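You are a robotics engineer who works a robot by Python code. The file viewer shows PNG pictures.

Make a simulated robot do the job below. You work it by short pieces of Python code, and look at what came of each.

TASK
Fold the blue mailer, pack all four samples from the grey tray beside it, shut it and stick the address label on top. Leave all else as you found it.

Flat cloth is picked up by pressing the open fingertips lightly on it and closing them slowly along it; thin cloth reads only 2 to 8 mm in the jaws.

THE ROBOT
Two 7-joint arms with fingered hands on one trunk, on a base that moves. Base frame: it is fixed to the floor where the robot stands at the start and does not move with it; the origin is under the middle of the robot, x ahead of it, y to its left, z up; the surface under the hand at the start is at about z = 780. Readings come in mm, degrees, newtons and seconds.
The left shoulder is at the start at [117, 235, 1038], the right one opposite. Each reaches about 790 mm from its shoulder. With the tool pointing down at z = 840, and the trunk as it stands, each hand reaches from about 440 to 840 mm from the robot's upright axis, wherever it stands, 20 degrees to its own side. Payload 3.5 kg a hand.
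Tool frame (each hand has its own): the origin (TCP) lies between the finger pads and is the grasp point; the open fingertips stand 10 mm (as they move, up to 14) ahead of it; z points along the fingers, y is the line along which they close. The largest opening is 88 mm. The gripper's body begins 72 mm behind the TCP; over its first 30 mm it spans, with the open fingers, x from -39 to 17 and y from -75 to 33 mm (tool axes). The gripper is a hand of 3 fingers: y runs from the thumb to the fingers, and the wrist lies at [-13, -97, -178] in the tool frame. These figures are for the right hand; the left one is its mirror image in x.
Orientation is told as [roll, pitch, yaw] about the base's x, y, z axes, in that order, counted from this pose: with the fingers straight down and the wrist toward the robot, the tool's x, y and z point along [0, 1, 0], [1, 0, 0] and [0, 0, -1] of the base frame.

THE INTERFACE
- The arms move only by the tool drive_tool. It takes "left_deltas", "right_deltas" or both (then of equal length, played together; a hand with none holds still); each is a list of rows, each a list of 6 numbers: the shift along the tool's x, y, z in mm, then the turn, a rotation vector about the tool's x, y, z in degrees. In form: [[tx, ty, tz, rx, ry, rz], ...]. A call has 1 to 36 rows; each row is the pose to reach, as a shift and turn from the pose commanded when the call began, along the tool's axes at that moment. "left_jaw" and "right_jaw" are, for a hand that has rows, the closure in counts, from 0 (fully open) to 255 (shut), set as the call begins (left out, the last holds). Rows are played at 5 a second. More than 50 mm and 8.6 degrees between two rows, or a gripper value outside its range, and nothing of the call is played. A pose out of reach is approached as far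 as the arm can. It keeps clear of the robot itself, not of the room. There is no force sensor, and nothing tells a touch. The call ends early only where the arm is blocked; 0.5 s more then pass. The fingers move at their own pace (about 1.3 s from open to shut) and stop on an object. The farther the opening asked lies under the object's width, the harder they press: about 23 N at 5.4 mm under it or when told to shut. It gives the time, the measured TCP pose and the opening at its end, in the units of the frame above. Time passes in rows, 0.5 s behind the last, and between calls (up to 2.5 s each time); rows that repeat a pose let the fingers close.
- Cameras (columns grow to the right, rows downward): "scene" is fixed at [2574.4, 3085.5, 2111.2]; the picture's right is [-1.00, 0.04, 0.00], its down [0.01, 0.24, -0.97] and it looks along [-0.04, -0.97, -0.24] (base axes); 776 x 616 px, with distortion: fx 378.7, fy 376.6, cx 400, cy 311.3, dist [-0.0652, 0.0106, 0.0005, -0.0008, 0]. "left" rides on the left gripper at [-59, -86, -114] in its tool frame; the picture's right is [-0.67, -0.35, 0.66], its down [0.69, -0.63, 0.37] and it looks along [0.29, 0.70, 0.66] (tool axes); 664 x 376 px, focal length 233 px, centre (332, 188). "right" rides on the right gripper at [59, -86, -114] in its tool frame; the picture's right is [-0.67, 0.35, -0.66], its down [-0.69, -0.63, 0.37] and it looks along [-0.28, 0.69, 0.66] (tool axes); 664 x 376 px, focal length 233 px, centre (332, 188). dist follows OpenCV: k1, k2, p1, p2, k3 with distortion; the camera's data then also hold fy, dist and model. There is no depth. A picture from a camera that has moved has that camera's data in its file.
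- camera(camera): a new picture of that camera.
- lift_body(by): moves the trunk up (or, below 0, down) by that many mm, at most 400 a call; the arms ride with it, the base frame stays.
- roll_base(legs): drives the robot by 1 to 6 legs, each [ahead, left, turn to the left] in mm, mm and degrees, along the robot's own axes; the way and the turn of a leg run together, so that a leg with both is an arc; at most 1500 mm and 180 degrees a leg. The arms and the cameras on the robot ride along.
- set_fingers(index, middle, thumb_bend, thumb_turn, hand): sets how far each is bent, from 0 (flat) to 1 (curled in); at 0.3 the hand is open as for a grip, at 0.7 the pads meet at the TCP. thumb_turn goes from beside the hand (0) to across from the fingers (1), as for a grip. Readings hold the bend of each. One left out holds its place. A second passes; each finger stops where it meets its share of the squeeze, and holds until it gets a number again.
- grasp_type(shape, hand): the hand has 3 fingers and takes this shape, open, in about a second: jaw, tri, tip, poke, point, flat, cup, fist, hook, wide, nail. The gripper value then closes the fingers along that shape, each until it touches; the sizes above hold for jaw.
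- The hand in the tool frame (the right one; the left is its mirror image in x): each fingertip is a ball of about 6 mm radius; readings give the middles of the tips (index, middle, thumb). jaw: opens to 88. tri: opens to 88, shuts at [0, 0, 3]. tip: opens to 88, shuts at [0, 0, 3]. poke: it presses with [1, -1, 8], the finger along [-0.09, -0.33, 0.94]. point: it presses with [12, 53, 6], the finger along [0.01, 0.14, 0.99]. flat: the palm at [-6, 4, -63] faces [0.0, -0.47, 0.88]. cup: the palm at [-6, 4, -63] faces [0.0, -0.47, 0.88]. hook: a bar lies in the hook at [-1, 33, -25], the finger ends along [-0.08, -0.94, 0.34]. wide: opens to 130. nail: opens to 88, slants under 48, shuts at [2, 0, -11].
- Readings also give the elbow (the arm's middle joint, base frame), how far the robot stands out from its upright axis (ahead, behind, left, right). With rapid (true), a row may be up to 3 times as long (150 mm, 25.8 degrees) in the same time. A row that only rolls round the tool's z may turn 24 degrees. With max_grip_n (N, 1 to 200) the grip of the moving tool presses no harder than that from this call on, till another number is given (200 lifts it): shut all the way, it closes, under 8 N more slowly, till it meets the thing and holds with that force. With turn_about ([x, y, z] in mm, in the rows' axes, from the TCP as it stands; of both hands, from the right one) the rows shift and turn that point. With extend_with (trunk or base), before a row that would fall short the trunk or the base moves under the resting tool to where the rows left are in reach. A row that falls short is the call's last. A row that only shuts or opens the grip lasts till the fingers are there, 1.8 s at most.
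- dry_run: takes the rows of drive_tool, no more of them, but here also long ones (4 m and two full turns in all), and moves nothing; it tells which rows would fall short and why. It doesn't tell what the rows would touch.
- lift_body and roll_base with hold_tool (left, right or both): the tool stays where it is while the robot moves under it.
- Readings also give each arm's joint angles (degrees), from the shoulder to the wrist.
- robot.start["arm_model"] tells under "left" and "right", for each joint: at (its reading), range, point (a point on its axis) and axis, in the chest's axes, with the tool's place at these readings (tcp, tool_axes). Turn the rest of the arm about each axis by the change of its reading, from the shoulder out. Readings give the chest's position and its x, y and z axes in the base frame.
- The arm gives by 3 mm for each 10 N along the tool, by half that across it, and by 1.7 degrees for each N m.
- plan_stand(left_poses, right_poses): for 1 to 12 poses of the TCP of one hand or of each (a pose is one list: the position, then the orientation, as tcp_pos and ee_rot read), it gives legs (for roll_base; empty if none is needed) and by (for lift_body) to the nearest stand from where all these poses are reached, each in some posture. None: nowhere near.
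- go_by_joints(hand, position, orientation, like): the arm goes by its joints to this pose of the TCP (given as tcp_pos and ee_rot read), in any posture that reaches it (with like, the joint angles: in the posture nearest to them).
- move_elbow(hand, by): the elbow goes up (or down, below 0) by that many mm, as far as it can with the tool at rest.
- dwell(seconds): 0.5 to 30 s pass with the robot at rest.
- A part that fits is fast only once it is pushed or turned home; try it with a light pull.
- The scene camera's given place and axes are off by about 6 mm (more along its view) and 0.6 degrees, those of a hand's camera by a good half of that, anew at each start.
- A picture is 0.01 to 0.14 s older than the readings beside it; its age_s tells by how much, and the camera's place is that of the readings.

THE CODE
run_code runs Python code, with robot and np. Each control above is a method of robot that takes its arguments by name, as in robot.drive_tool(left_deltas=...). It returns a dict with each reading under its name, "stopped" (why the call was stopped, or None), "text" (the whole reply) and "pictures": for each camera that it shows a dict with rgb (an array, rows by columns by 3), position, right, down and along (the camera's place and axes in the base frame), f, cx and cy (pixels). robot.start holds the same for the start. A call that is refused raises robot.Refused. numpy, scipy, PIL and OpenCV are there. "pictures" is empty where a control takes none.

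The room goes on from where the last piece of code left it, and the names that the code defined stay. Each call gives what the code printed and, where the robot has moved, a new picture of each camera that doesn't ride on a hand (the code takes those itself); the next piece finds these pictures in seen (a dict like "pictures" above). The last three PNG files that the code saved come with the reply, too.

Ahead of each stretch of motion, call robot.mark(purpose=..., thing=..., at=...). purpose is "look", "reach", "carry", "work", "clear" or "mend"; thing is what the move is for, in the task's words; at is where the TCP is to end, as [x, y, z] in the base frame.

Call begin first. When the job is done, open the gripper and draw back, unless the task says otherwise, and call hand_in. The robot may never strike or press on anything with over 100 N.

Request:
begin()

```text
The code runs in /workdir/runs/start0.
clock: 0.0
left_tcp_pos: [501.6, 288.1, 1040.1]
left_ee_rot: [-0.1, 0.1, 0.1]
left_grip_width: 87.5
left_shape: jaw
left_bend: [0.3, 0.3, 0.3, 0.97]
left_fingertips: [[-4.5, 48.9, 2.1], [8.3, 49.8, 2.9], [0.3, -50.6, 0.5]]
left_joint angles: [80.9, 91.0, -28.3, 120.2, 120.3, -109.8, 86.8]
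left_elbow: [238.7, 505.8, 1099.4]
right_tcp_pos: [459.0, -88.9, 1003.3]
right_ee_rot: [0.0, 0.1, -0.1]
right_grip_width: 87.8
right_shape: jaw
right_bend: [0.3, 0.3, 0.3, 0.97]
right_fingertips: [[5.5, 49.1, 2.0], [-9.0, 49.8, 3.0], [0.1, -50.3, 1.4]]
right_joint angles: [138.7, 66.6, -90.5, 129.6, -122.7, 94.0, -114.0]
right_elbow: [316.5, -381.2, 1225.1]
trunk travel left (down, up): [-125.0, 330.0]
robot x, y, heading: [-1.4, -2.1, 0.1]
stands out: [566.0, 238.0, 573.0, 448.0]
chest position: [58.1, 0.2, 1038.8]
chest axes: [[0.9585, -0.0002, -0.2851], [0.0, 1.0, -0.0007], [0.2851, 0.0007, 0.9585]]
at 0 s; pictures: scene
```

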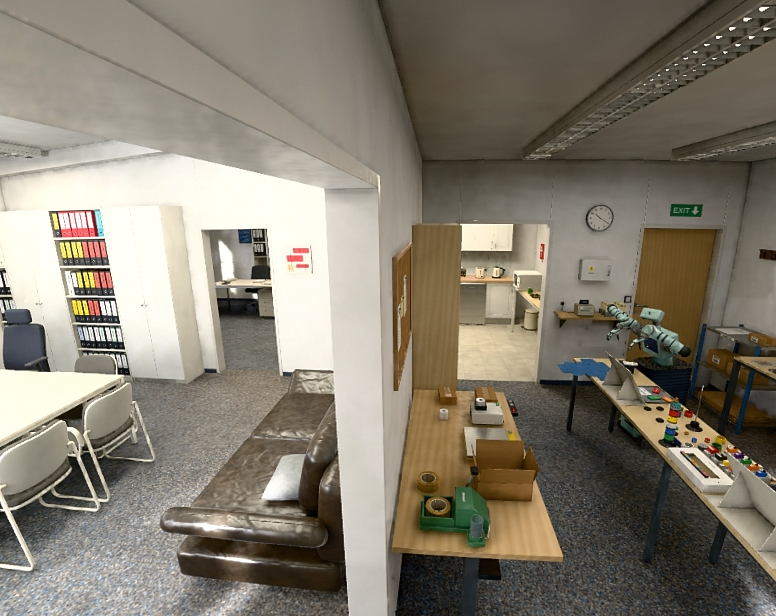

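```python
from PIL import Image
import cv2, json
print(robot.start.keys())
print(robot.start['text'])
print(json.dumps(robot.start['arm_model'],default=str))
def save(p,name,s=2):
    im=Image.fromarray(p['rgb']); im=im.resize((im.width*s,im.height*s),Image.LANCZOS); im.save(name)
L=robot.camera(camera='left'); R=robot.camera(camera='right')
print(L['text'])
pl=L['pictures']['left']; pr=R['pictures']['right']
print({k:v for k,v in pl.items() if k!='rgb'})
print({k:v for k,v in pr.items() if k!='rgb'})
save(pl,'l.png');save(pr,'r.png')
s=robot.start['pictures']['scene']
Image.fromarray(s['rgb'][290:450,530:730]).resize((1200,960),Image.LANCZOS).save('s.png')
```

```text
dict_keys(['stopped', 'text', 'clock', 'left_tcp_pos', 'left_ee_rot', 'left_grip_width', 'left_shape', 'left_bend', 'left_fingertips', 'left_joint angles', 'left_elbow', 'right_tcp_pos', 'right_ee_rot', 'right_grip_width', 'right_shape', 'right_bend', 'right_fingertips', 'right_joint angles', 'right_elbow', 'trunk travel left (down, up)', 'robot x, y, heading', 'stands out', 'chest position', 'chest axes', 'pictures', 'arm_model'])
clock: 0.0
left_tcp_pos: [501.6, 288.1, 1040.1]
left_ee_rot: [-0.1, 0.1, 0.1]
left_grip_width: 87.5
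left_shape: jaw
left_bend: [0.3, 0.3, 0.3, 0.97]
left_fingertips: [[-4.5, 48.9, 2.1], [8.3, 49.8, 2.9], [0.3, -50.6, 0.5]]
left_joint angles: [80.9, 91.0, -28.3, 120.2, 120.3, -109.8, 86.8]
left_elbow: [238.7, 505.8, 1099.4]
right_tcp_pos: [459.0, -88.9, 1003.3]
right_ee_rot: [0.0, 0.1, -0.1]
right_grip_width: 87.8
right_shape: jaw
right_bend: [0.3, 0.3, 0.3, 0.97]
right_fingertips: [[5.5, 49.1, 2.0], [-9.0, 49.8, 3.0], [0.1, -50.3, 1.4]]
right_joint angles: [138.7, 66.6, -90.5, 129.6, -122.7, 94.0, -114.0]
right_elbow: [316.5, -381.2, 1225.1]
trunk travel left (down, up): [-125.0, 330.0]
robot x, y, heading: [-1.4, -2.1, 0.1]
stands out: [566.0, 238.0, 573.0, 448.0]
chest position: [58.1, 0.2, 1038.8]
chest axes: [[0.9585, -0.0002, -0.2851], [0.0, 1.0, -0.0007], [0.2851, 0.0007, 0.9585]]
{"left": {"at": [80.95, 90.95, -28.25, 120.17, 120.32, -109.76, 86.81], "range": [[-66.0, 170.0], [-23.0, 147.0], [-147.0, 147.0], [2.0, 144.0], [-164.0, 164.0], [-164.0, 164.0], [-172.0, 172.0]], "point": [[35.7, 172.2, 0.5], [55.3, 234.7, 16.6], [80.1, 318.7, 38.6], [155.0, 504.3, 110.9], [203.9, 450.8, 173.7], [275.3, 299.0, 271.9], [319.7, 299.0, 239.3]], "axis": [[0.0014, -0.9551, -0.2962], [0.1537, -0.2925, 0.9438], [-0.275, -0.9301, -0.2434], [0.7633, -0.0572, -0.6436], [-0.3673, 0.7811, -0.505], [-0.9147, -0.0491, -0.4012], [-0.8063, -0.0009, 0.5916]], "slides": [false, false, false, false, false, false, false], "tcp": [419.3, 286.4, 129.5], "tool_axes": [[-0.001, 1.0, 0.0], [0.9577, 0.001, 0.2879], [0.2879, 0.0003, -0.9577]]}, "right": {"at": [138.74, 66.63, -90.54, 129.62, -122.71, 93.96, -114.03], "range": [[-66.0, 170.0], [-23.0, 147.0], [-147.0, 147.0], [2.0, 144.0], [-164.0, 164.0], [-164.0, 164.0], [-172.0, 172.0]], "point": [[35.8, -173.8, 0.2], [48.8, -230.9, 33.6], [87.3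, -283.4, 96.1], [191.8, -383.3, 252.3], [221.4, -292.3, 258.4], [244.4, -102.1, 224.9], [288.7, -102.1, 192.4]], "axis": [[-0.0009, -0.9556, 0.2948], [0.7542, -0.1943, -0.6272], [0.4263, -0.5817, 0.6928], [-0.7495, 0.2017, 0.6305], [0.1183, 0.978, -0.1722], [-0.0647, 0.3551, -0.9326], [0.8061, 0.0012, -0.5917]], "slides": [false, false, false, false, false, false, false], "tcp": [388.3, -89.2, 82.5], "tool_axes": [[0.0003, 1.0, 0.0026], [0.9577, -0.0011, 0.2877], [0.2877, 0.0024, -0.9577]]}}
taken
{'position': array([ 416. ,  230.4, 1153. ]), 'right': array([-0.3489, -0.671 , -0.6542]), 'down': array([-0.6306,  0.6845, -0.3658]), 'along': array([ 0.6932,  0.285 , -0.662 ]), 'f': 232.9, 'cx': 332.0, 'cy': 188.0, 'age_s': 0.045}
{'position': array([ 372.8,  -29.9, 1116.3]), 'right': array([ 0.3482, -0.6706,  0.655 ]), 'down': array([-0.63  , -0.6847, -0.3662]), 'along': array([ 0.6941, -0.2851, -0.661 ]), 'f': 232.9, 'cx': 332.0, 'cy': 188.0, 'age_s': 0.037}
at 0 s; pictures: l.png, r.png, s.png
```

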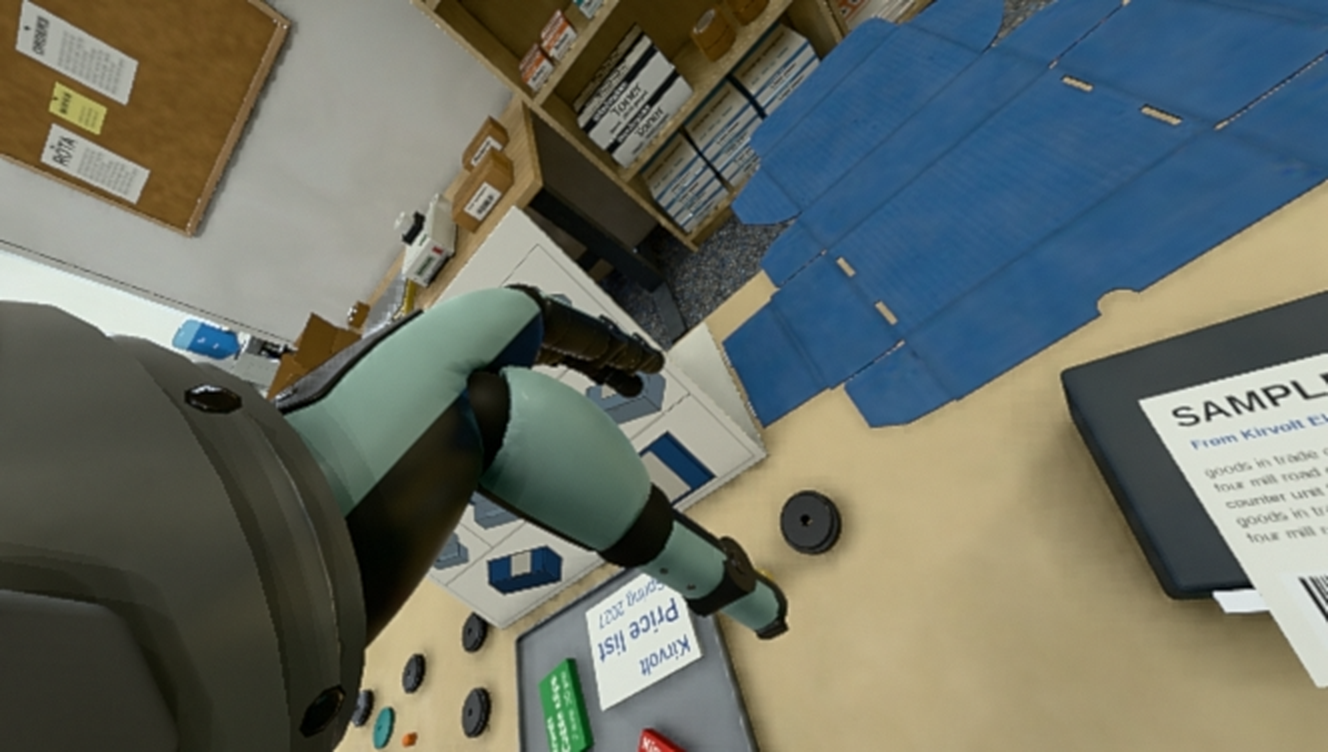

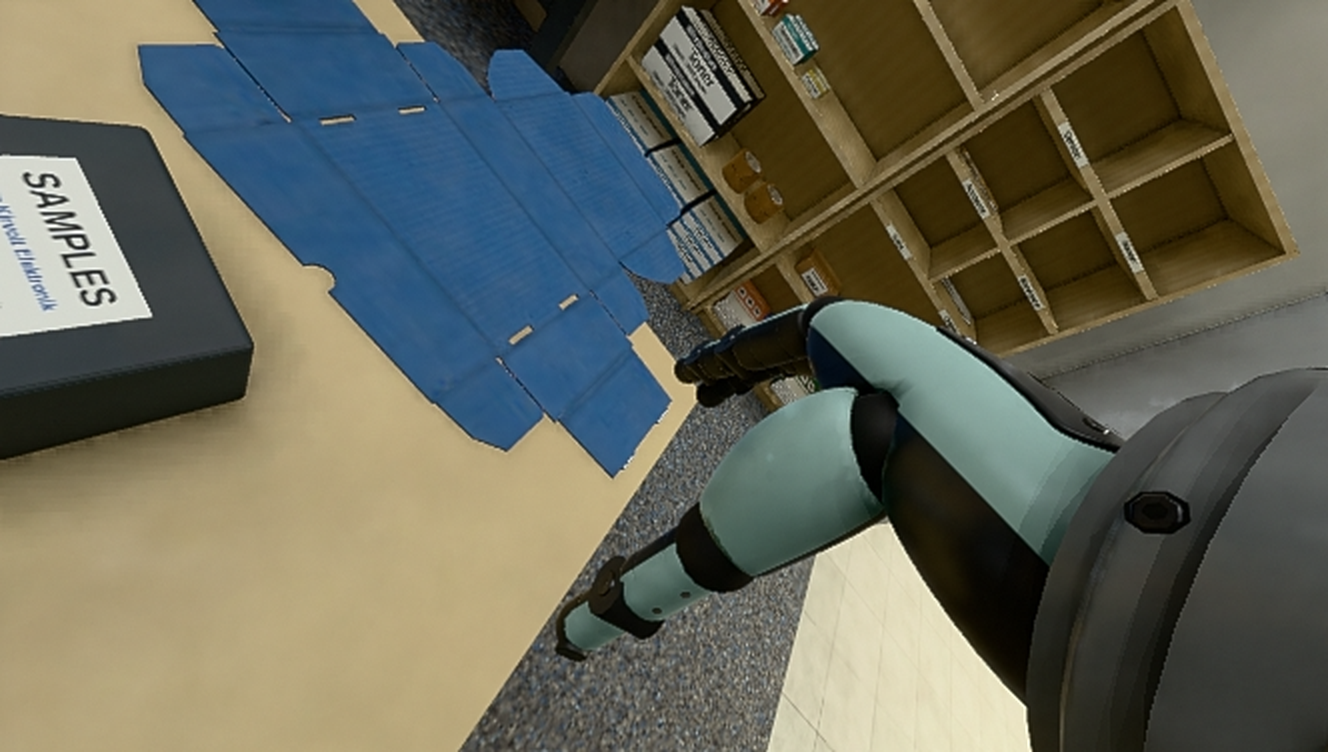

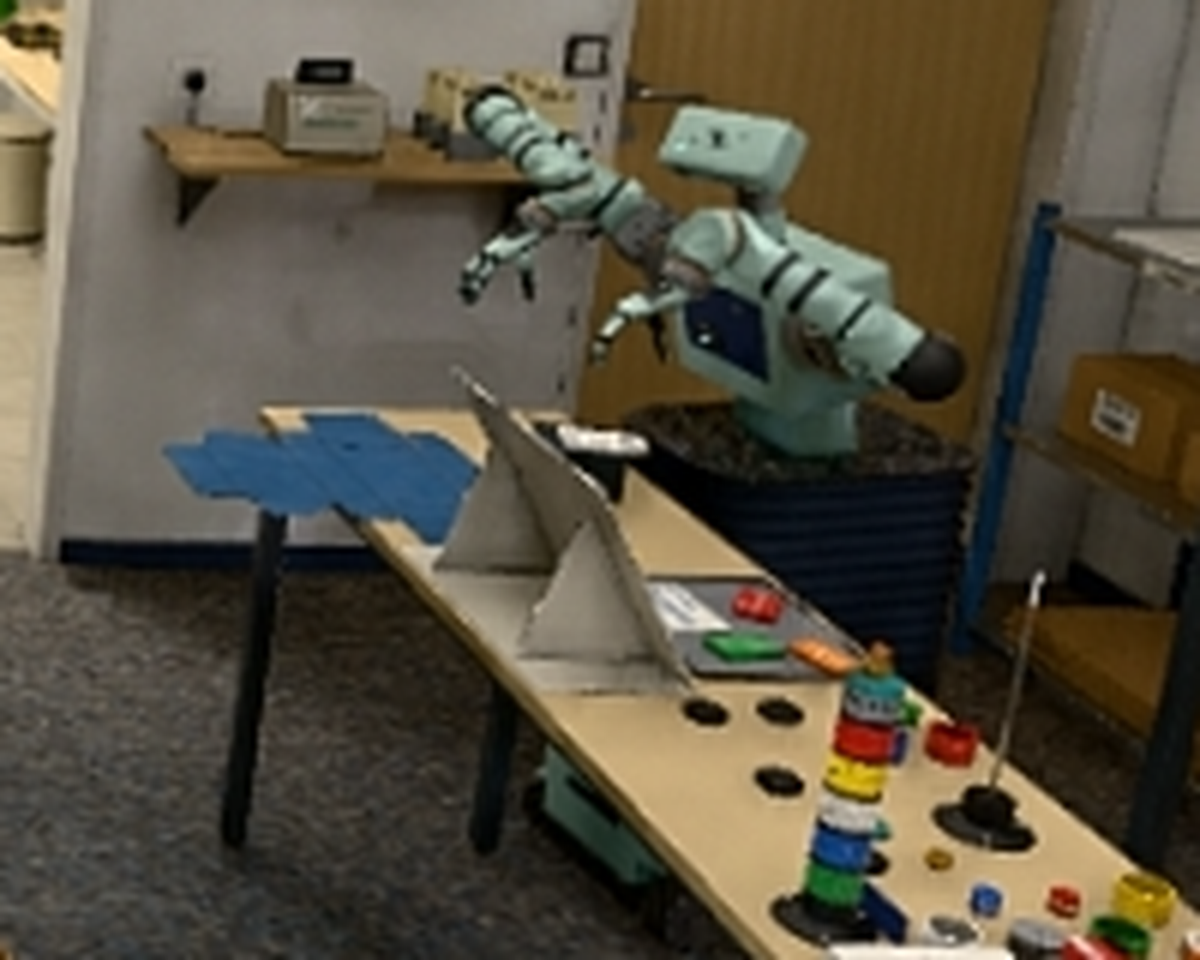

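```python
from scipy.spatial.transform import Rotation as Rot
from PIL import ImageDraw
def proj(p,P):
    P=np.asarray(P,float); d=P-p['position']
    x=d@p['right'];y=d@p['down'];z=d@p['along']
    u=x/z;v=y/z
    if p.get('dist') is not None:
        k1,k2,p1,p2,k3=p['dist']; r2=u*u+v*v; rad=1+k1*r2+k2*r2**2+k3*r2**3
        u,v=u*rad+2*p1*u*v+p2*(r2+2*u*u), v*rad+p1*(r2+2*v*v)+2*p2*u*v
    return np.stack([p['f']*u+p['cx'],p.get('fy',p['f'])*v+p['cy']],-1),z
def ray(p,uv):
    u=(uv[0]-p['cx'])/p['f'];v=(uv[1]-p['cy'])/p.get('fy',p['f'])
    if p.get('dist') is not None:
        K=np.array([[p['f'],0,p['cx']],[0,p['fy'],p['cy']],[0,0,1]])
        u,v=cv2.undistortPoints(np.array([[uv]],float),K,np.array(p['dist'],float))[0,0]
    d=u*p['right']+v*p['down']+p['along']; return d/np.linalg.norm(d)
def onz(p,uv,z):
    d=ray(p,uv); return p['position']+d*(z-p['position'][2])/d[2]
def tri(obs):
    A=np.zeros((3,3));b=np.zeros(3)
    for p,uv in obs:
        d=ray(p,uv);M=np.eye(3)-np.outer(d,d);A+=M;b+=M@p['position']
    X=np.linalg.solve(A,b)
    return X,[round(float(np.linalg.norm(np.cross(X-p['position'],ray(p,uv)))),1) for p,uv in obs]
def ortho(p,z,xr,yr,s=1.5,name=None,grid=50):
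    xs=xr[1]-np.arange(int((xr[1]-xr[0])*s))/s; ys=yr[1]-np.arange(int((yr[1]-yr[0])*s))/s
    X,Y=np.meshgrid(xs,ys,indexing='ij'); P=np.stack([X,Y,np.full_like(X,z)],-1)
    uv,d=proj(p,P); uv[d<=1]=-10
    im=cv2.remap(p['rgb'],uv[...,0].astype('f4'),uv[...,1].astype('f4'),cv2.INTER_CUBIC)
    I=Image.fromarray(im)
    if grid:
        D=ImageDraw.Draw(I,'RGBA')
        for x in range(int(np.ceil(xr[0]/grid))*grid,xr[1]+1,grid):
            r=(xr[1]-x)*s; D.line([(0,r),(I.width,r)],fill=(255,255,255,60)); D.text((2,r),str(x),fill=(255,0,0,255))
        for y in range(int(np.ceil(yr[0]/grid))*grid,yr[1]+1,grid):
            c=(yr[1]-y)*s; D.line([(c,0),(c,I.height)],fill=(255,255,255,60)); D.text((c+2,2),str(y),fill=(255,0,0,255))
    if name: I.save(name)
    return I
ortho(pl,780,(200,1200),(-450,800),1.1,'ol.png');ortho(pr,780,(200,1200),(-450,800),1.1,'or.png')
sc=robot.start['pictures']['scene']
print({k:v for k,v in sc.items() if k!='rgb'})
ortho(sc,780,(200,1200),(-450,800),1.1,'os.png')
pl0,pr0=pl,pr
```

```text
{'position': array([2574.4, 3085.5, 2111.2]), 'right': array([-0.999 ,  0.0439,  0.    ]), 'down': array([ 0.0106,  0.242 , -0.9702]), 'along': array([-0.0426, -0.9693, -0.2423]), 'f': 378.7, 'cx': 400.0, 'cy': 311.3, 'fy': 376.6, 'dist': array([-0.0652,  0.0106,  0.0005, -0.0008,  0.    ]), 'model': 'radial', 'age_s': 0.027}
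at 0 s; pictures: ol.png, or.png, os.png
```

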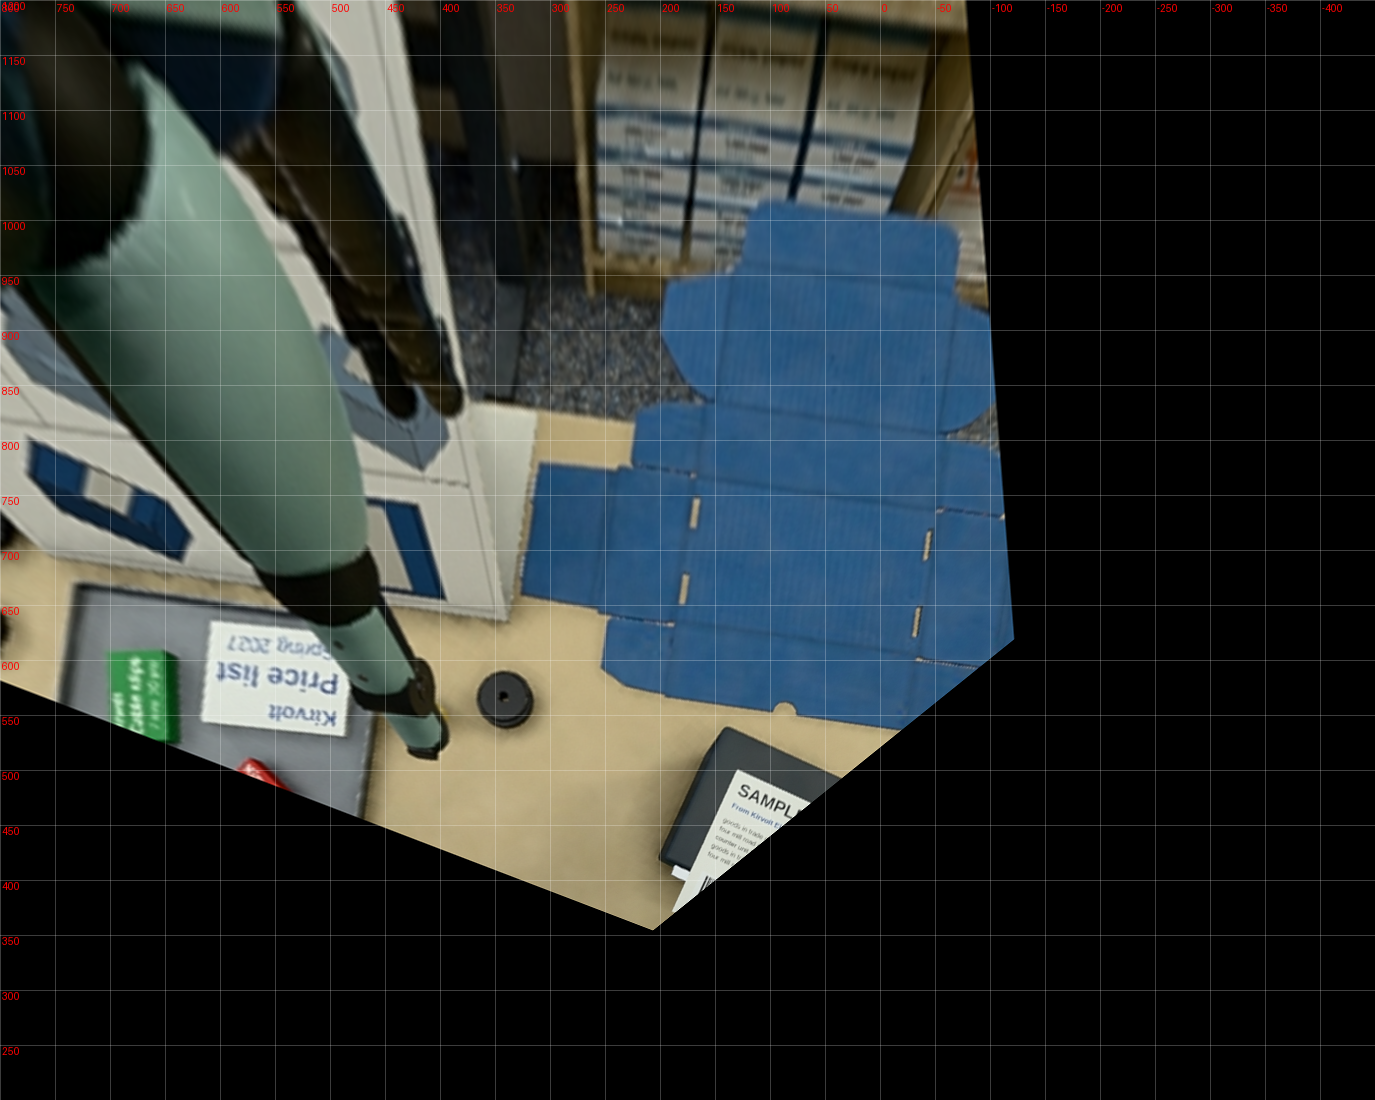

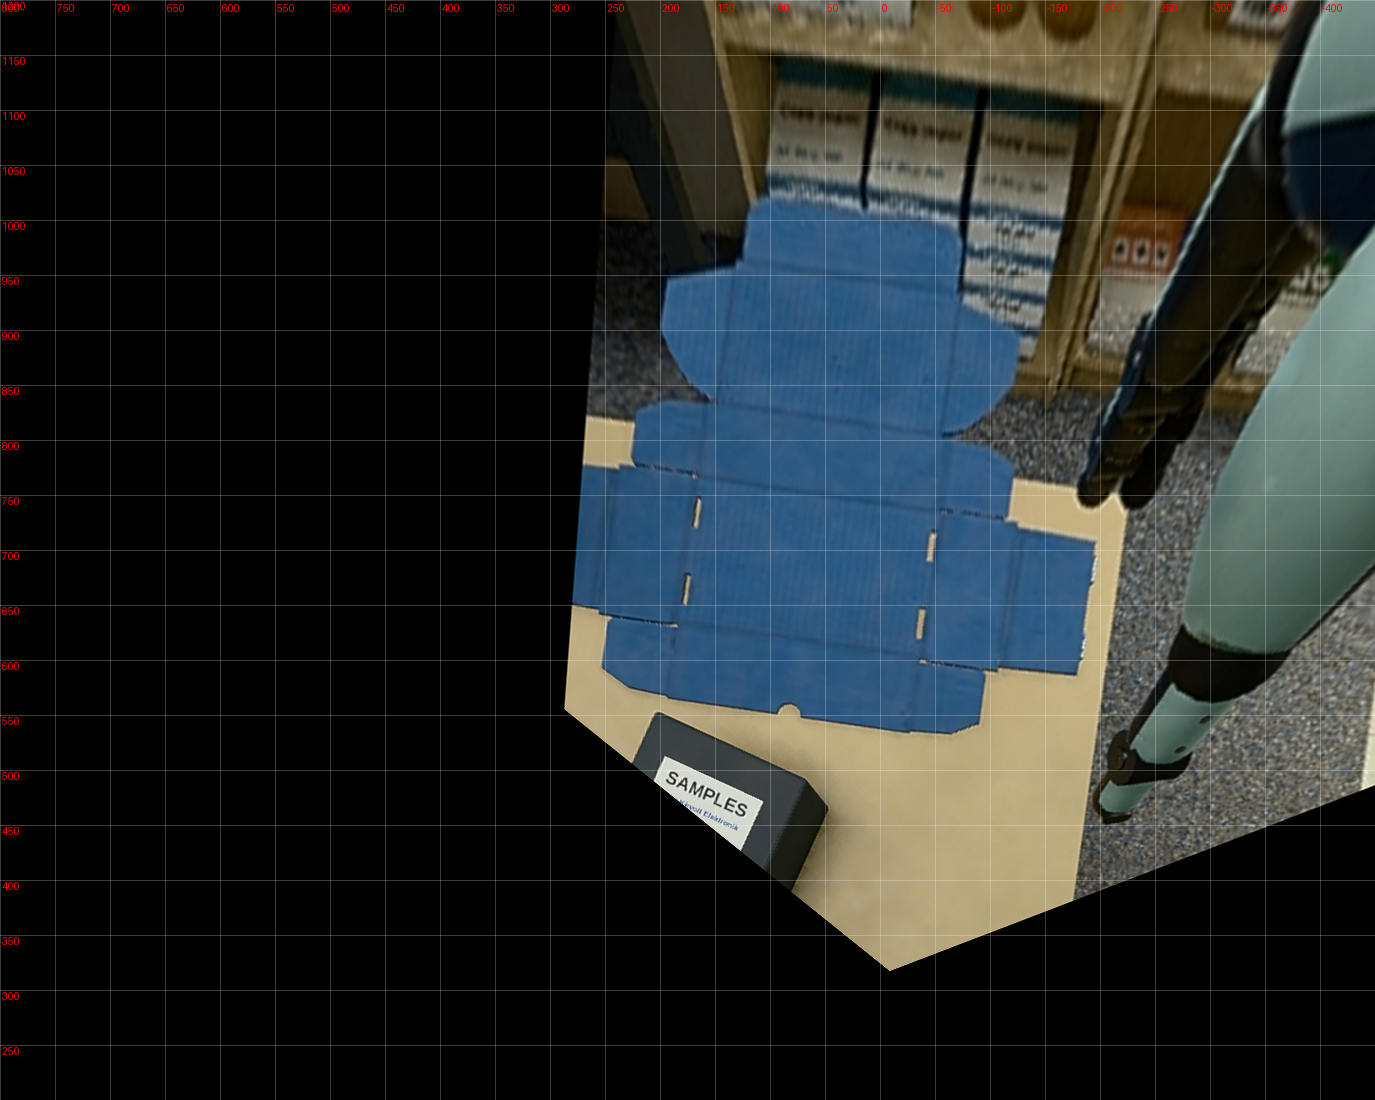

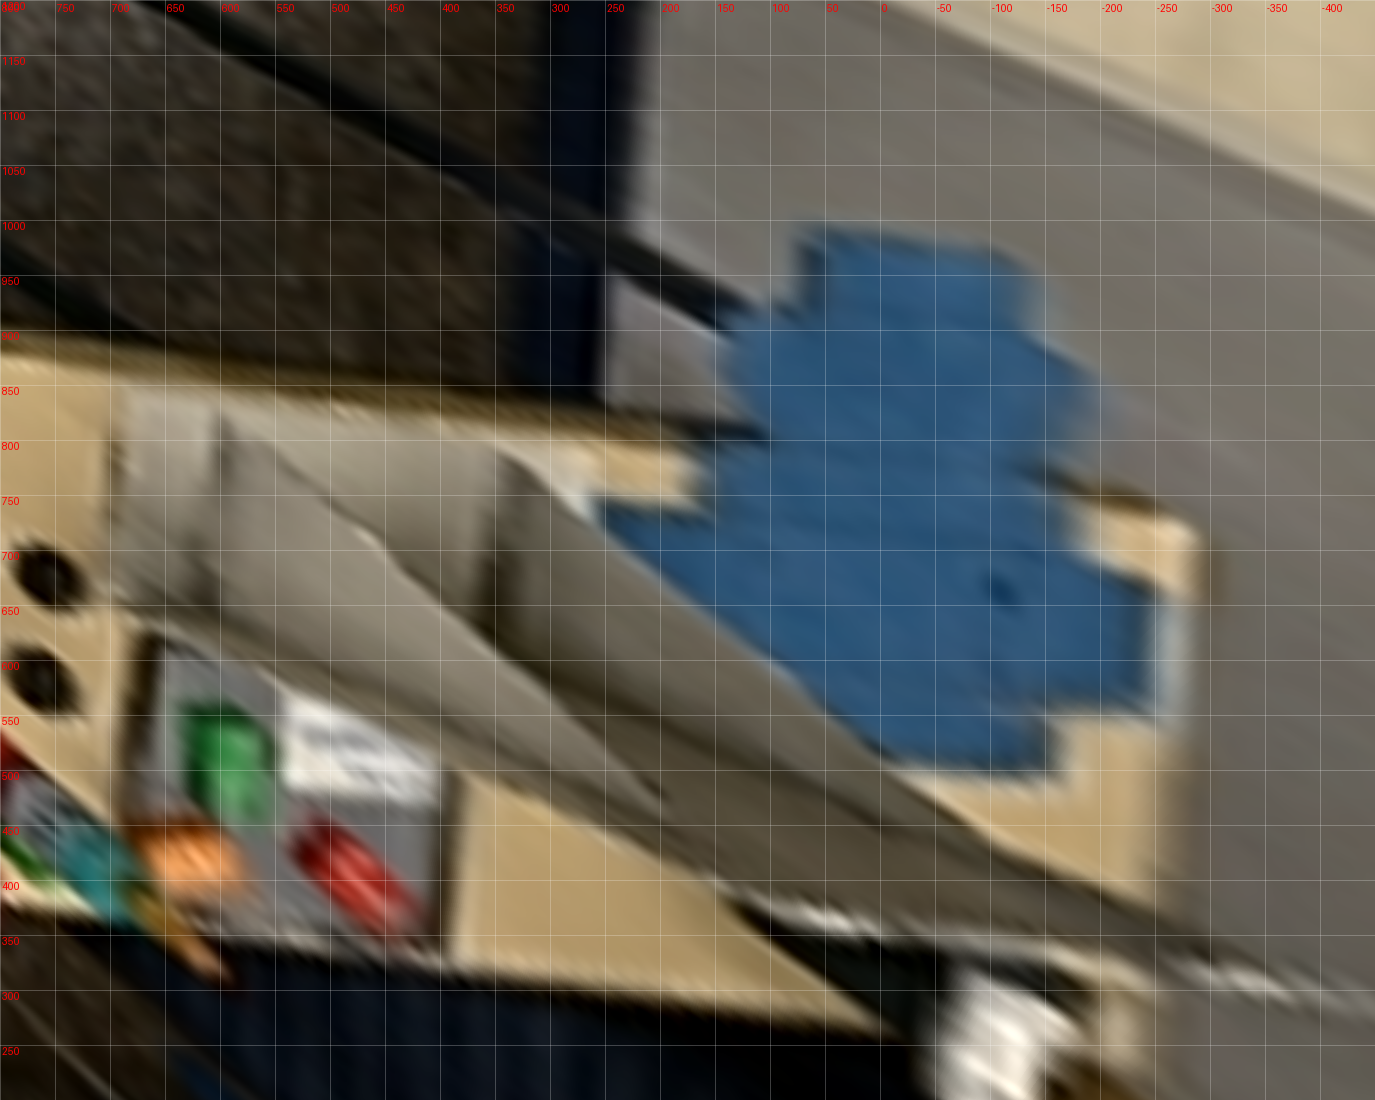

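```python
def plane_img(p,O,a,b,ar,br,s=2.0,name=None,grid=20):
    # a: up in the image, b: left in the image
    O=np.array(O,float);a=np.array(a,float);b=np.array(b,float)
    xs=ar[1]-np.arange(int((ar[1]-ar[0])*s))/s; ys=br[1]-np.arange(int((br[1]-br[0])*s))/s
    X,Y=np.meshgrid(xs,ys,indexing='ij'); P=O+X[...,None]*a+Y[...,None]*b
    uv,d=proj(p,P); uv[d<=1]=-10
    im=cv2.remap(p['rgb'],uv[...,0].astype('f4'),uv[...,1].astype('f4'),cv2.INTER_CUBIC)
    I=Image.fromarray(im)
    if grid:
        D=ImageDraw.Draw(I,'RGBA')
        for x in range(int(np.ceil(ar[0]/grid))*grid,int(ar[1])+1,grid):
            r=(ar[1]-x)*s; D.line([(0,r),(I.width,r)],fill=(255,255,255,35)); D.text((2,r),str(x),fill=(255,0,0,255))
        for y in range(int(np.ceil(br[0]/grid))*grid,int(br[1])+1,grid):
            c=(br[1]-y)*s; D.line([(c,0),(c,I.height)],fill=(255,255,255,35)); D.text((c+2,2),str(y),fill=(255,0,0,255))
    if name: I.save(name)
    return I
th=np.radians(-8.0); U=np.array([np.cos(th),np.sin(th),0]);V=np.array([-np.sin(th),np.cos(th),0]);Z=np.array([0,0,1.])
O=np.array([684,67,782.])
def enh(p,g=1.6):
    q=dict(p); q['rgb']=np.clip(p['rgb'].astype(float)*g,0,255).astype('u1'); return q
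plane_img(enh(pl),O,U,V,(-160,360),(-300,300),2.3,'ol.png');plane_img(enh(pr),O,U,V,(-160,360),(-300,300),2.3,'or.png')
Image.fromarray(pl['rgb'][80:376,170:440]).resize((1080,1184),Image.LANCZOS).rotate(0).save('s.png')
```

```text
at 0 s; pictures: ol.png, or.png, s.png
```

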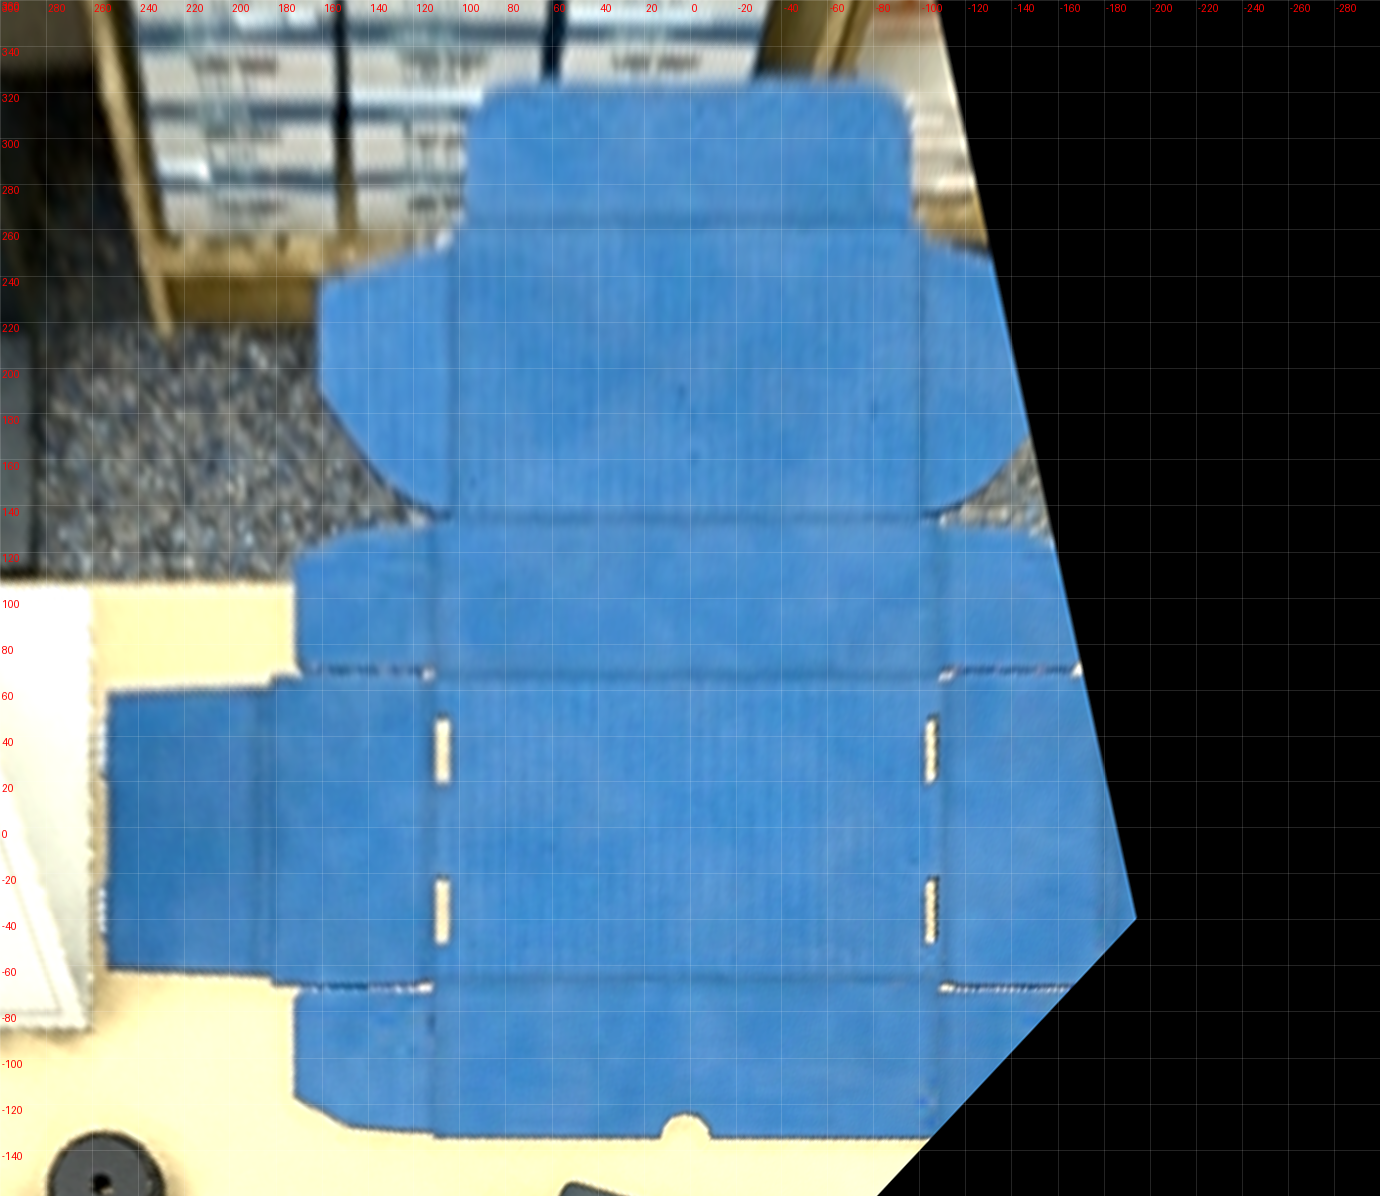

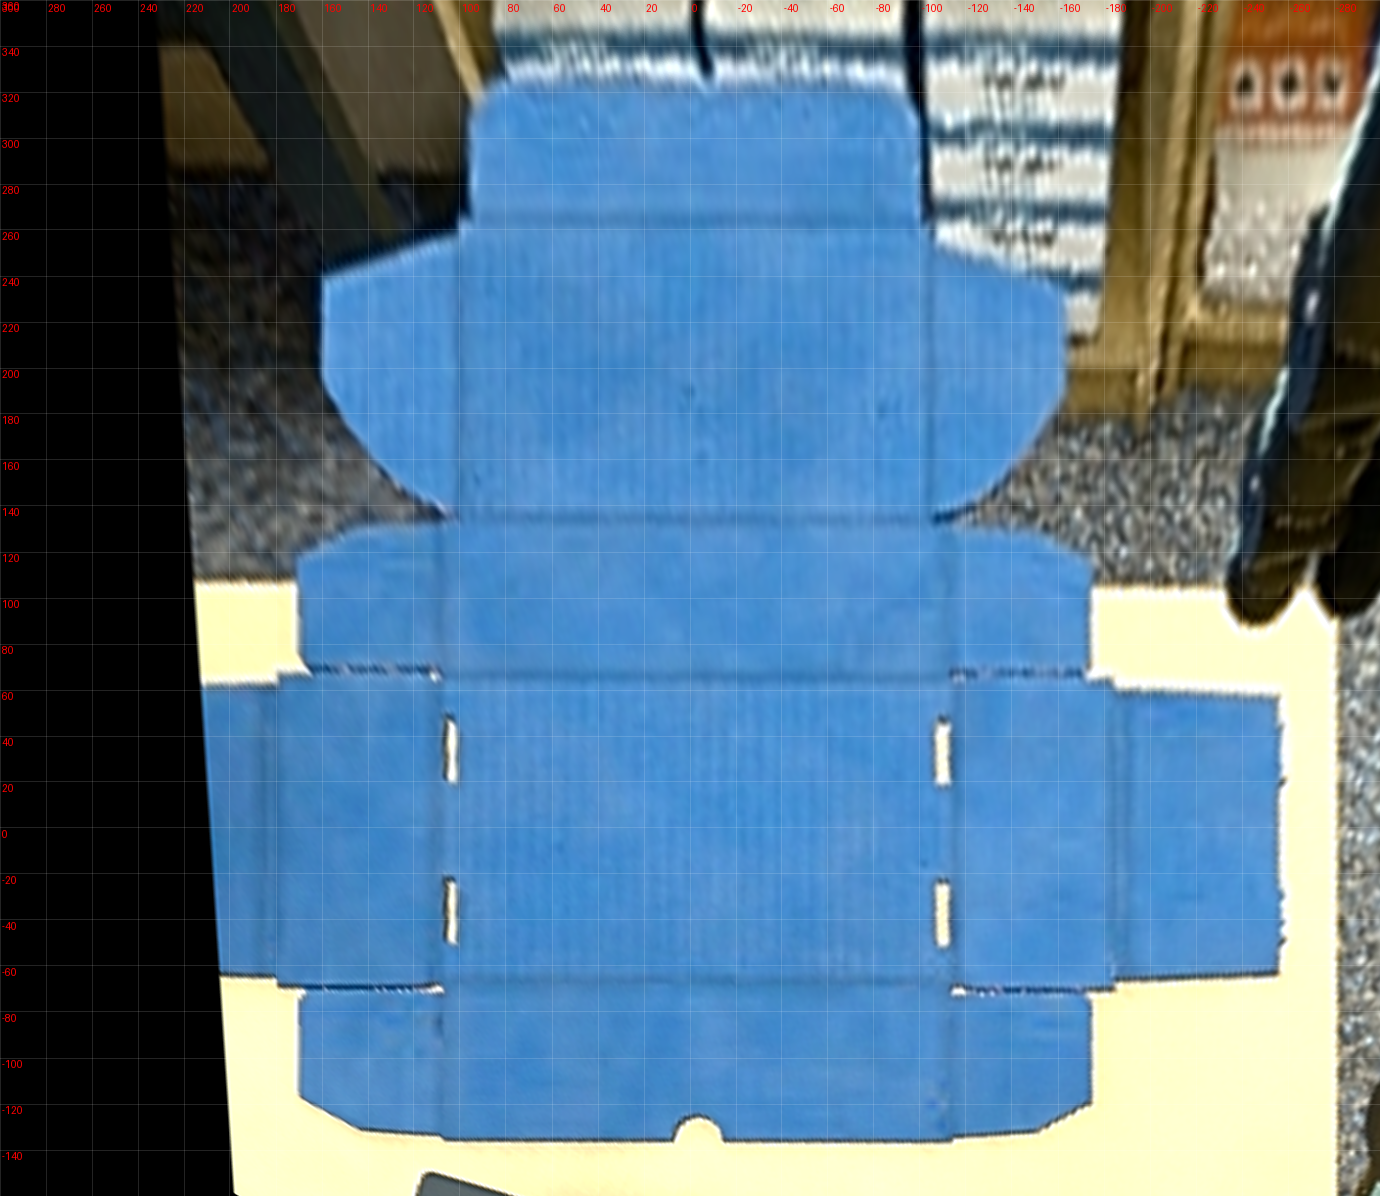

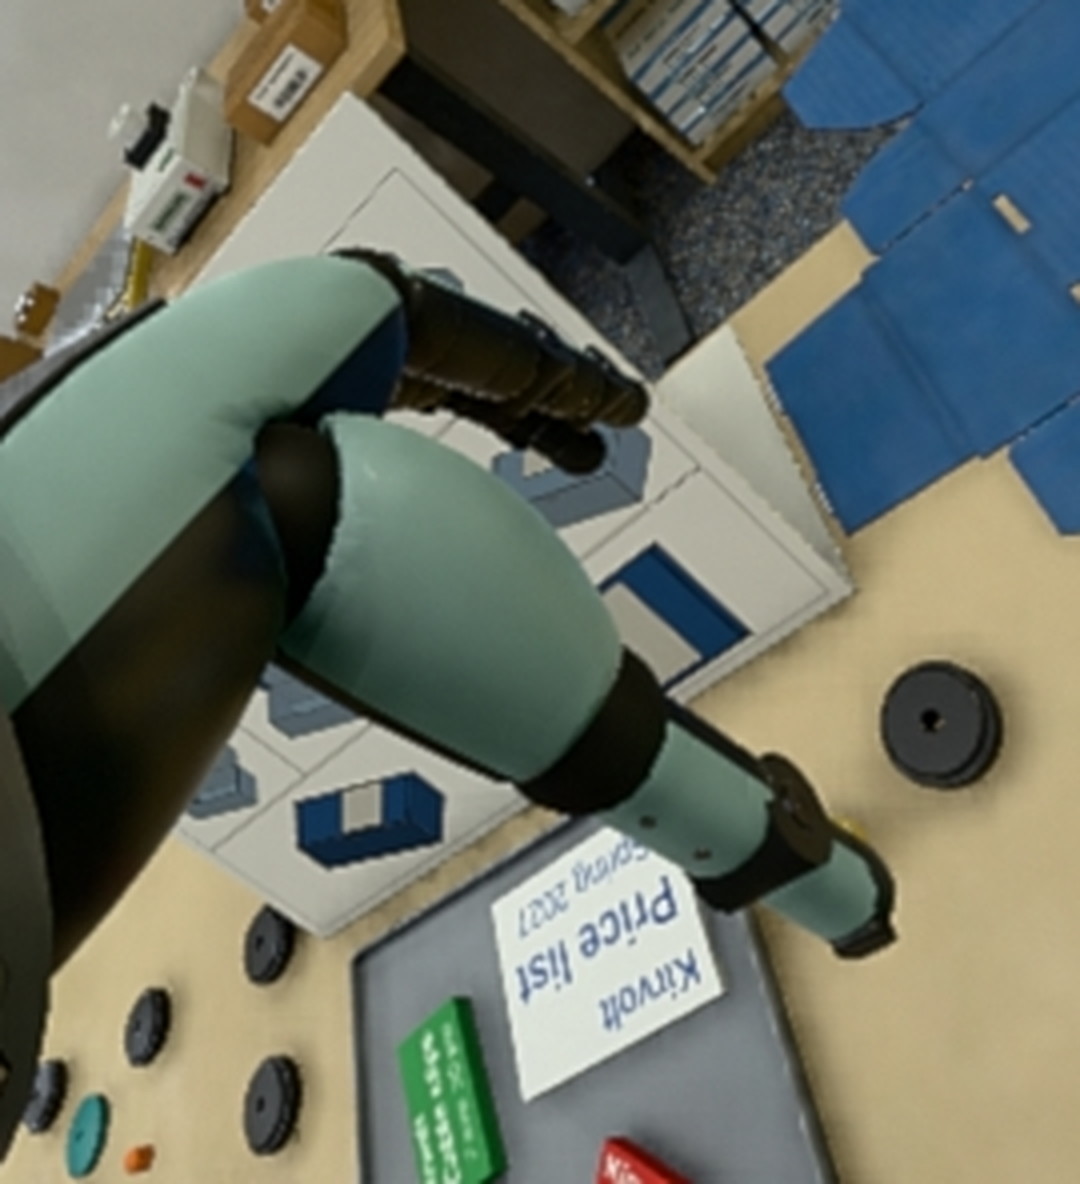

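```python
R0=np.array([[0,1,0],[1,0,0],[0,0,-1.]]).T
def Rrpy(e): return Rot.from_euler('xyz',e,degrees=True).as_matrix()@R0
def rpy(R): return Rot.from_matrix(R@R0.T).as_euler('xyz',degrees=True)
def RA(ax,d): 
    ax=np.array(ax,float); return Rot.from_rotvec(ax/np.linalg.norm(ax)*np.radians(d)).as_matrix()
last=robot.start
def meas(h,r=None):
    r=r or last; return np.array(r[h+'_tcp_pos'],float),Rrpy(r[h+'_ee_rot'])
cmd={h:(meas(h)[0],R0.copy()) for h in('left','right')}
def B(u,v,w=0): return O+u*U+v*V+w*Z
def toB(P): d=np.array(P,float)-O; return np.array([d@U,d@V,d@Z])
def onplane(p,uv,P0,n):
    d=ray(p,uv); return p['position']+d*((np.array(P0)-p['position'])@n)/(d@n)
print('card top right',toB(onplane(pl0,(257.5,103),B(0,262),V)))
print('card low right',toB(onz(pl0,(383,228),780)))
# dispenser
for a,b in (((531,184),(73,63)),):
    X,e=tri([(pl0,a),(pr0,b)]);print('disp corner',X,toB(X),e)
X,e=tri([(pl0,(569,200.5)),(pr0,(38,78.5))]);print('label corner',X,toB(X),e)
for uv in ((126,173),(73,63),(0,57)): print(onz(pr0,uv,X[2]),toB(onz(pr0,uv,X[2])))
print(onz(pr0,(123,198),780),toB(onz(pr0,(123,198),780)))
for uv in ((586,298),(663,342),(608,297),(612,306)): print(onz(pl0,uv,X[2]),toB(onz(pl0,uv,X[2])))
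help(robot.drive_tool); help(robot.dry_run)
```

```text
card top right [ 59.64263248 262.         258.87052965]
card low right [-87.05392243 263.6893047   -2.        ]
disp corner [517.3103502  155.42994021 849.35846659] [-177.37450659   64.37063065   67.35846659] [0.2, 0.2]
label corner [484.4657257  149.12126402 849.66303668] [-209.02149142   53.55226182   67.66303668] [0.0, 0.0]
[466.30389647  47.26756868 849.66303668] [-212.83127636  -49.83783845   67.66303668]
[516.97683698 155.21149018 849.66303668] [-177.67437171   64.10789049   67.66303668]
[478.80319417 172.84692513 849.66303668] [-217.93088941   76.25895435   67.66303668]
[467.10217008  46.50430413 780.        ] [-211.9345456   -50.48257675   -2.        ]
[418.91040944 206.20393226 849.66303668] [-281.8831998   100.95586881   67.66303668]
[379.66659139 194.66361486 849.66303668] [-319.13899796   84.06617713   67.66303668]
[413.09666783 194.6022881  849.66303668] [-286.02572569   88.65801461   67.66303668]
[407.50500705 197.9295218  849.66303668] [-292.02603024   91.17465913   67.66303668]
Help on function call in module __main__:

call(**given)

Help on function call in module __main__:

call(**given)
at 0 s; pictures: none, as the robot has not moved
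```

```python
from scipy.spatial.transform import Slerp
PICS=[('left',pl0),('right',pr0)]
def RB(yaw=0,pitch=0,roll=0):
    # yaw in box frame; pitch>0: fingers swing toward tool +y (forward); roll>0: fingers swing to the left of heading
    return RA(Z,np.degrees(th)+yaw)@RA([0,1,0],-pitch)@RA([1,0,0],roll)@R0
def ang(Ra,Rb): return np.degrees(Rot.from_matrix(Ra.T@Rb).magnitude())
def interp(a,b,n,ease=False):
    s=Slerp([0,1],Rot.from_matrix([a[1],b[1]])); out=[]
    for i in range(1,n+1):
        t=i/n
        if ease: t=0.5*t+0.5*(1-np.cos(np.pi*t))/2
        out.append((a[0]+(np.array(b[0])-a[0])*t,s(t).as_matrix()))
    return out
def path(h,wps,start=None):
    # wps: (pos,R[,mm per row]) 
    cur=start or cmd[h]; out=[]
    for w in wps:
        v=w[2] if len(w)>2 else 40
        nxt=(np.array(w[0],float),w[1] if w[1] is not None else cur[1])
        n=max(1,int(np.ceil(max(np.linalg.norm(nxt[0]-cur[0])/v,ang(cur[1],nxt[1])/8.0)-1e-6)))
        out+=interp(cur,nxt,n); cur=nxt
    return out
def resample(h,ps,n):
    if len(ps)==n: return ps
    al=[cmd[h]]+ps; s=Slerp(np.arange(len(al)),Rot.from_matrix([a[1] for a in al])); P=np.array([a[0] for a in al])
    ts=np.linspace(0,len(ps),n+1)[1:]
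    return [(np.array([np.interp(t,np.arange(len(al)),P[:,k]) for k in range(3)]),s(t).as_matrix()) for t in ts]
def rows(h,ps):
    p0,Rc=cmd[h]
    return [[float(x) for x in list(Rc.T@(p-p0))+list(np.degrees(Rot.from_matrix(Rc.T@R).as_rotvec()))] for p,R in ps]
def status(hs=('left','right')):
    for h in hs:
        p,R=meas(h); c=cmd[h]
        print(h,'B',toB(p).round(1),'err(B)',(toB(p)-toB(c[0])).round(1),'aerr',np.degrees(Rot.from_matrix(R@c[1].T).as_rotvec()).round(1),'w',last[h+'_grip_width'],'tips',[toB(p+R@np.array(t)).round(1).tolist() for t in last[h+'_fingertips']],'q',np.round(last[h+'_joint angles']).tolist(),'elb',np.round(last[h+'_elbow']).tolist())
def upd(r):
    global last
    d=dict(last); d.update(r); last=d
def drive(L=None,R=None,lj=None,rj=None,pad='stretch',quiet=False,**kw):
    ps={'left':L,'right':R}; ps={h:list(p) for h,p in ps.items() if p}
    n=max(len(p) for p in ps.values())
    for h in ps:
        ps[h]=resample(h,ps[h],n) if pad=='stretch' else ps[h]+[ps[h][-1]]*(n-len(ps[h]))
    for i in range(0,n,36):
        a=dict(kw)
        for h in ps: a[h+'_deltas']=rows(h,ps[h][i:i+36])
        if lj is not None: a['left_jaw']=int(lj)
        if rj is not None: a['right_jaw']=int(rj)
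        r=robot.drive_tool(**a); upd(r)
        for h in ps: cmd[h]=ps[h][i:i+36][-1]
        if r['stopped']:
            print('STOPPED',r['stopped']); print(r['text']); break
    if not quiet: print('t',last['clock']); status(list(ps))
    return r
def dry(L=None,R=None):
    ps={'left':L,'right':R}; ps={h:list(p) for h,p in ps.items() if p}
    n=max(len(p) for p in ps.values()); n=min(n,36)
    a={h+'_deltas':rows(h,resample(h,ps[h],n)) for h in ps}
    r=robot.dry_run(**a); print(r['text']); return r
def cam(h,name=None,s=2,g=1.3):
    p=robot.camera(camera=h)['pictures'][h]; p['tcp']=meas(h); p['hand']=h; p['t']=last['clock']; PICS.append((h,p))
    if name: save(enh(p,g),name,s)
    return p
pl0['tcp']=meas('left');pr0['tcp']=meas('right');pl0['hand']='left';pr0['hand']='right'
Lp=path('left',[(B(30,55,60),RB(-90)),(B(30,55,8),None)])
Rp=path('right',[(B(-125,-65,50),RB(0)),(B(-125,-65,5),None)])
r=dry(Lp,Rp); print({k:v for k,v in r.items() if k not in('text',)})
```

```text
left hand would fall short: row 12, 13, 14, 15 (row 12: the arm is stretched; short by 8.0 mm and 2.0 degrees; the last pose is in reach with the trunk moved by -100.0 mm; with extend_with the robot looks for a place from which the rows are in reach)
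left fingertips at the last pose, as now bent (base frame): [[709.0, 69.0, 789.0], [723.0, 66.0, 788.0], [728.0, 166.0, 790.0]]
right fingertips at the last pose, as now bent (base frame): [[599.0, 19.0, 787.0], [598.0, 5.0, 786.0], [500.0, 28.0, 788.0]]
{'stopped': None, 'left hand would fall short': 'row 12, 13, 14, 15 (row 12: the arm is stretched; short by 8.0 mm and 2.0 degrees; the last pose is in reach with the trunk moved by -100.0 mm; with extend_with the robot looks for a place from which the rows are in reach)', 'left fingertips at the last pose, as now bent (base frame)': [[709.0, 69.0, 789.0], [723.0, 66.0, 788.0], [728.0, 166.0, 790.0]], 'right fingertips at the last pose, as now bent (base frame)': [[599.0, 19.0, 787.0], [598.0, 5.0, 786.0], [500.0, 28.0, 788.0]], 'pictures': {}}
at 0 s; pictures: scene
```

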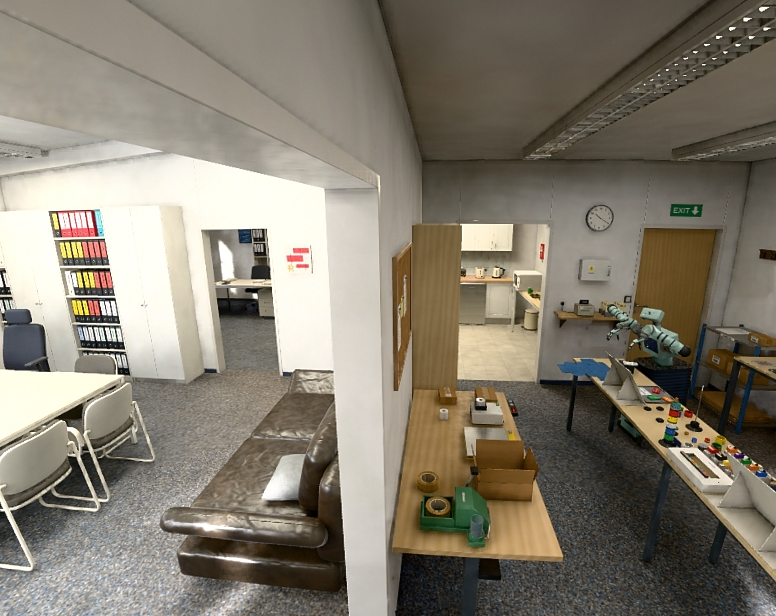

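```python
def P6(p,R): return [float(x) for x in list(p)+list(rpy(R))]
for Ls,Rs in (([(B(30,55,8),RB(-90))],[(B(-125,-65,5),RB(0))]),
              ([(B(30,55,8),RB(-90)),(B(0,150,10),RB(-90)),(B(0,100,150),RB(-90))],[(B(0,-150,10),RB(90)),(B(0,-100,150),RB(90)),(B(30,-50,10),RB(90))]),
              ([(B(70,110,50),RB(-90)),(B(100,100,150),RB(-45,20))],[(B(70,-110,50),RB(90)),(B(130,-130,0),RB(45,20))]),
              ([(B(130,110,10),RB(-90))],[(B(130,-110,10),RB(90))])):
    r=robot.plan_stand(left_poses=[P6(*a) for a in Ls],right_poses=[P6(*a) for a in Rs]); print(r['text'])
```

```text
legs: [[75.0, 75.0, 0.0], [0.0, 0.0, -15.0]]
by: -100.0
legs: [[225.0, 150.0, 0.0]]
by: 0.0
legs: [[225.0, 150.0, 0.0]]
by: 0.0
legs: [[225.0, 150.0, 0.0]]
by: 0.0
at 0 s; pictures: scene
```

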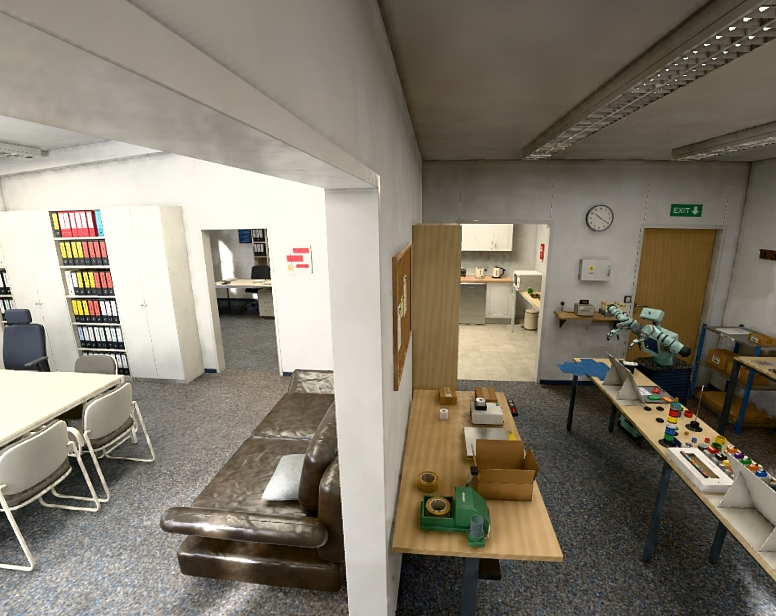

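```python
ims=[robot.camera(camera='scene')['pictures']['scene']['rgb'].astype(float) for i in range(8)]
avg=np.mean(ims,0)
sc=dict(sc); sc['rgb']=np.clip((avg/255)**0.7*255,0,255).astype('u1')
def scene_zoom(p,x0=540,y0=295,x1=720,y1=455,s=7,marks=(),lines=(),name='s.png'):
    I=Image.fromarray(p['rgb'][y0:y1,x0:x1]).resize(((x1-x0)*s,(y1-y0)*s),Image.LANCZOS); D=ImageDraw.Draw(I)
    f=lambda P:tuple((proj(p,P)[0]-[x0-.5,y0-.5])*s)
    for P in marks:
        a=f(P); D.ellipse([a[0]-3,a[1]-3,a[0]+3,a[1]+3],outline=(255,0,0))
    for ln in lines: D.line([f(P) for P in ln],fill=(255,255,0))
    I.save(name)
scene_zoom(sc,marks=[B(106,-281,-2),B(60,262,259),B(323,90,0),B(323,-90,0),meas('left')[0],meas('right')[0],last['left_elbow'],last['right_elbow']])
```

```text
at 0 s; pictures: s.png
```

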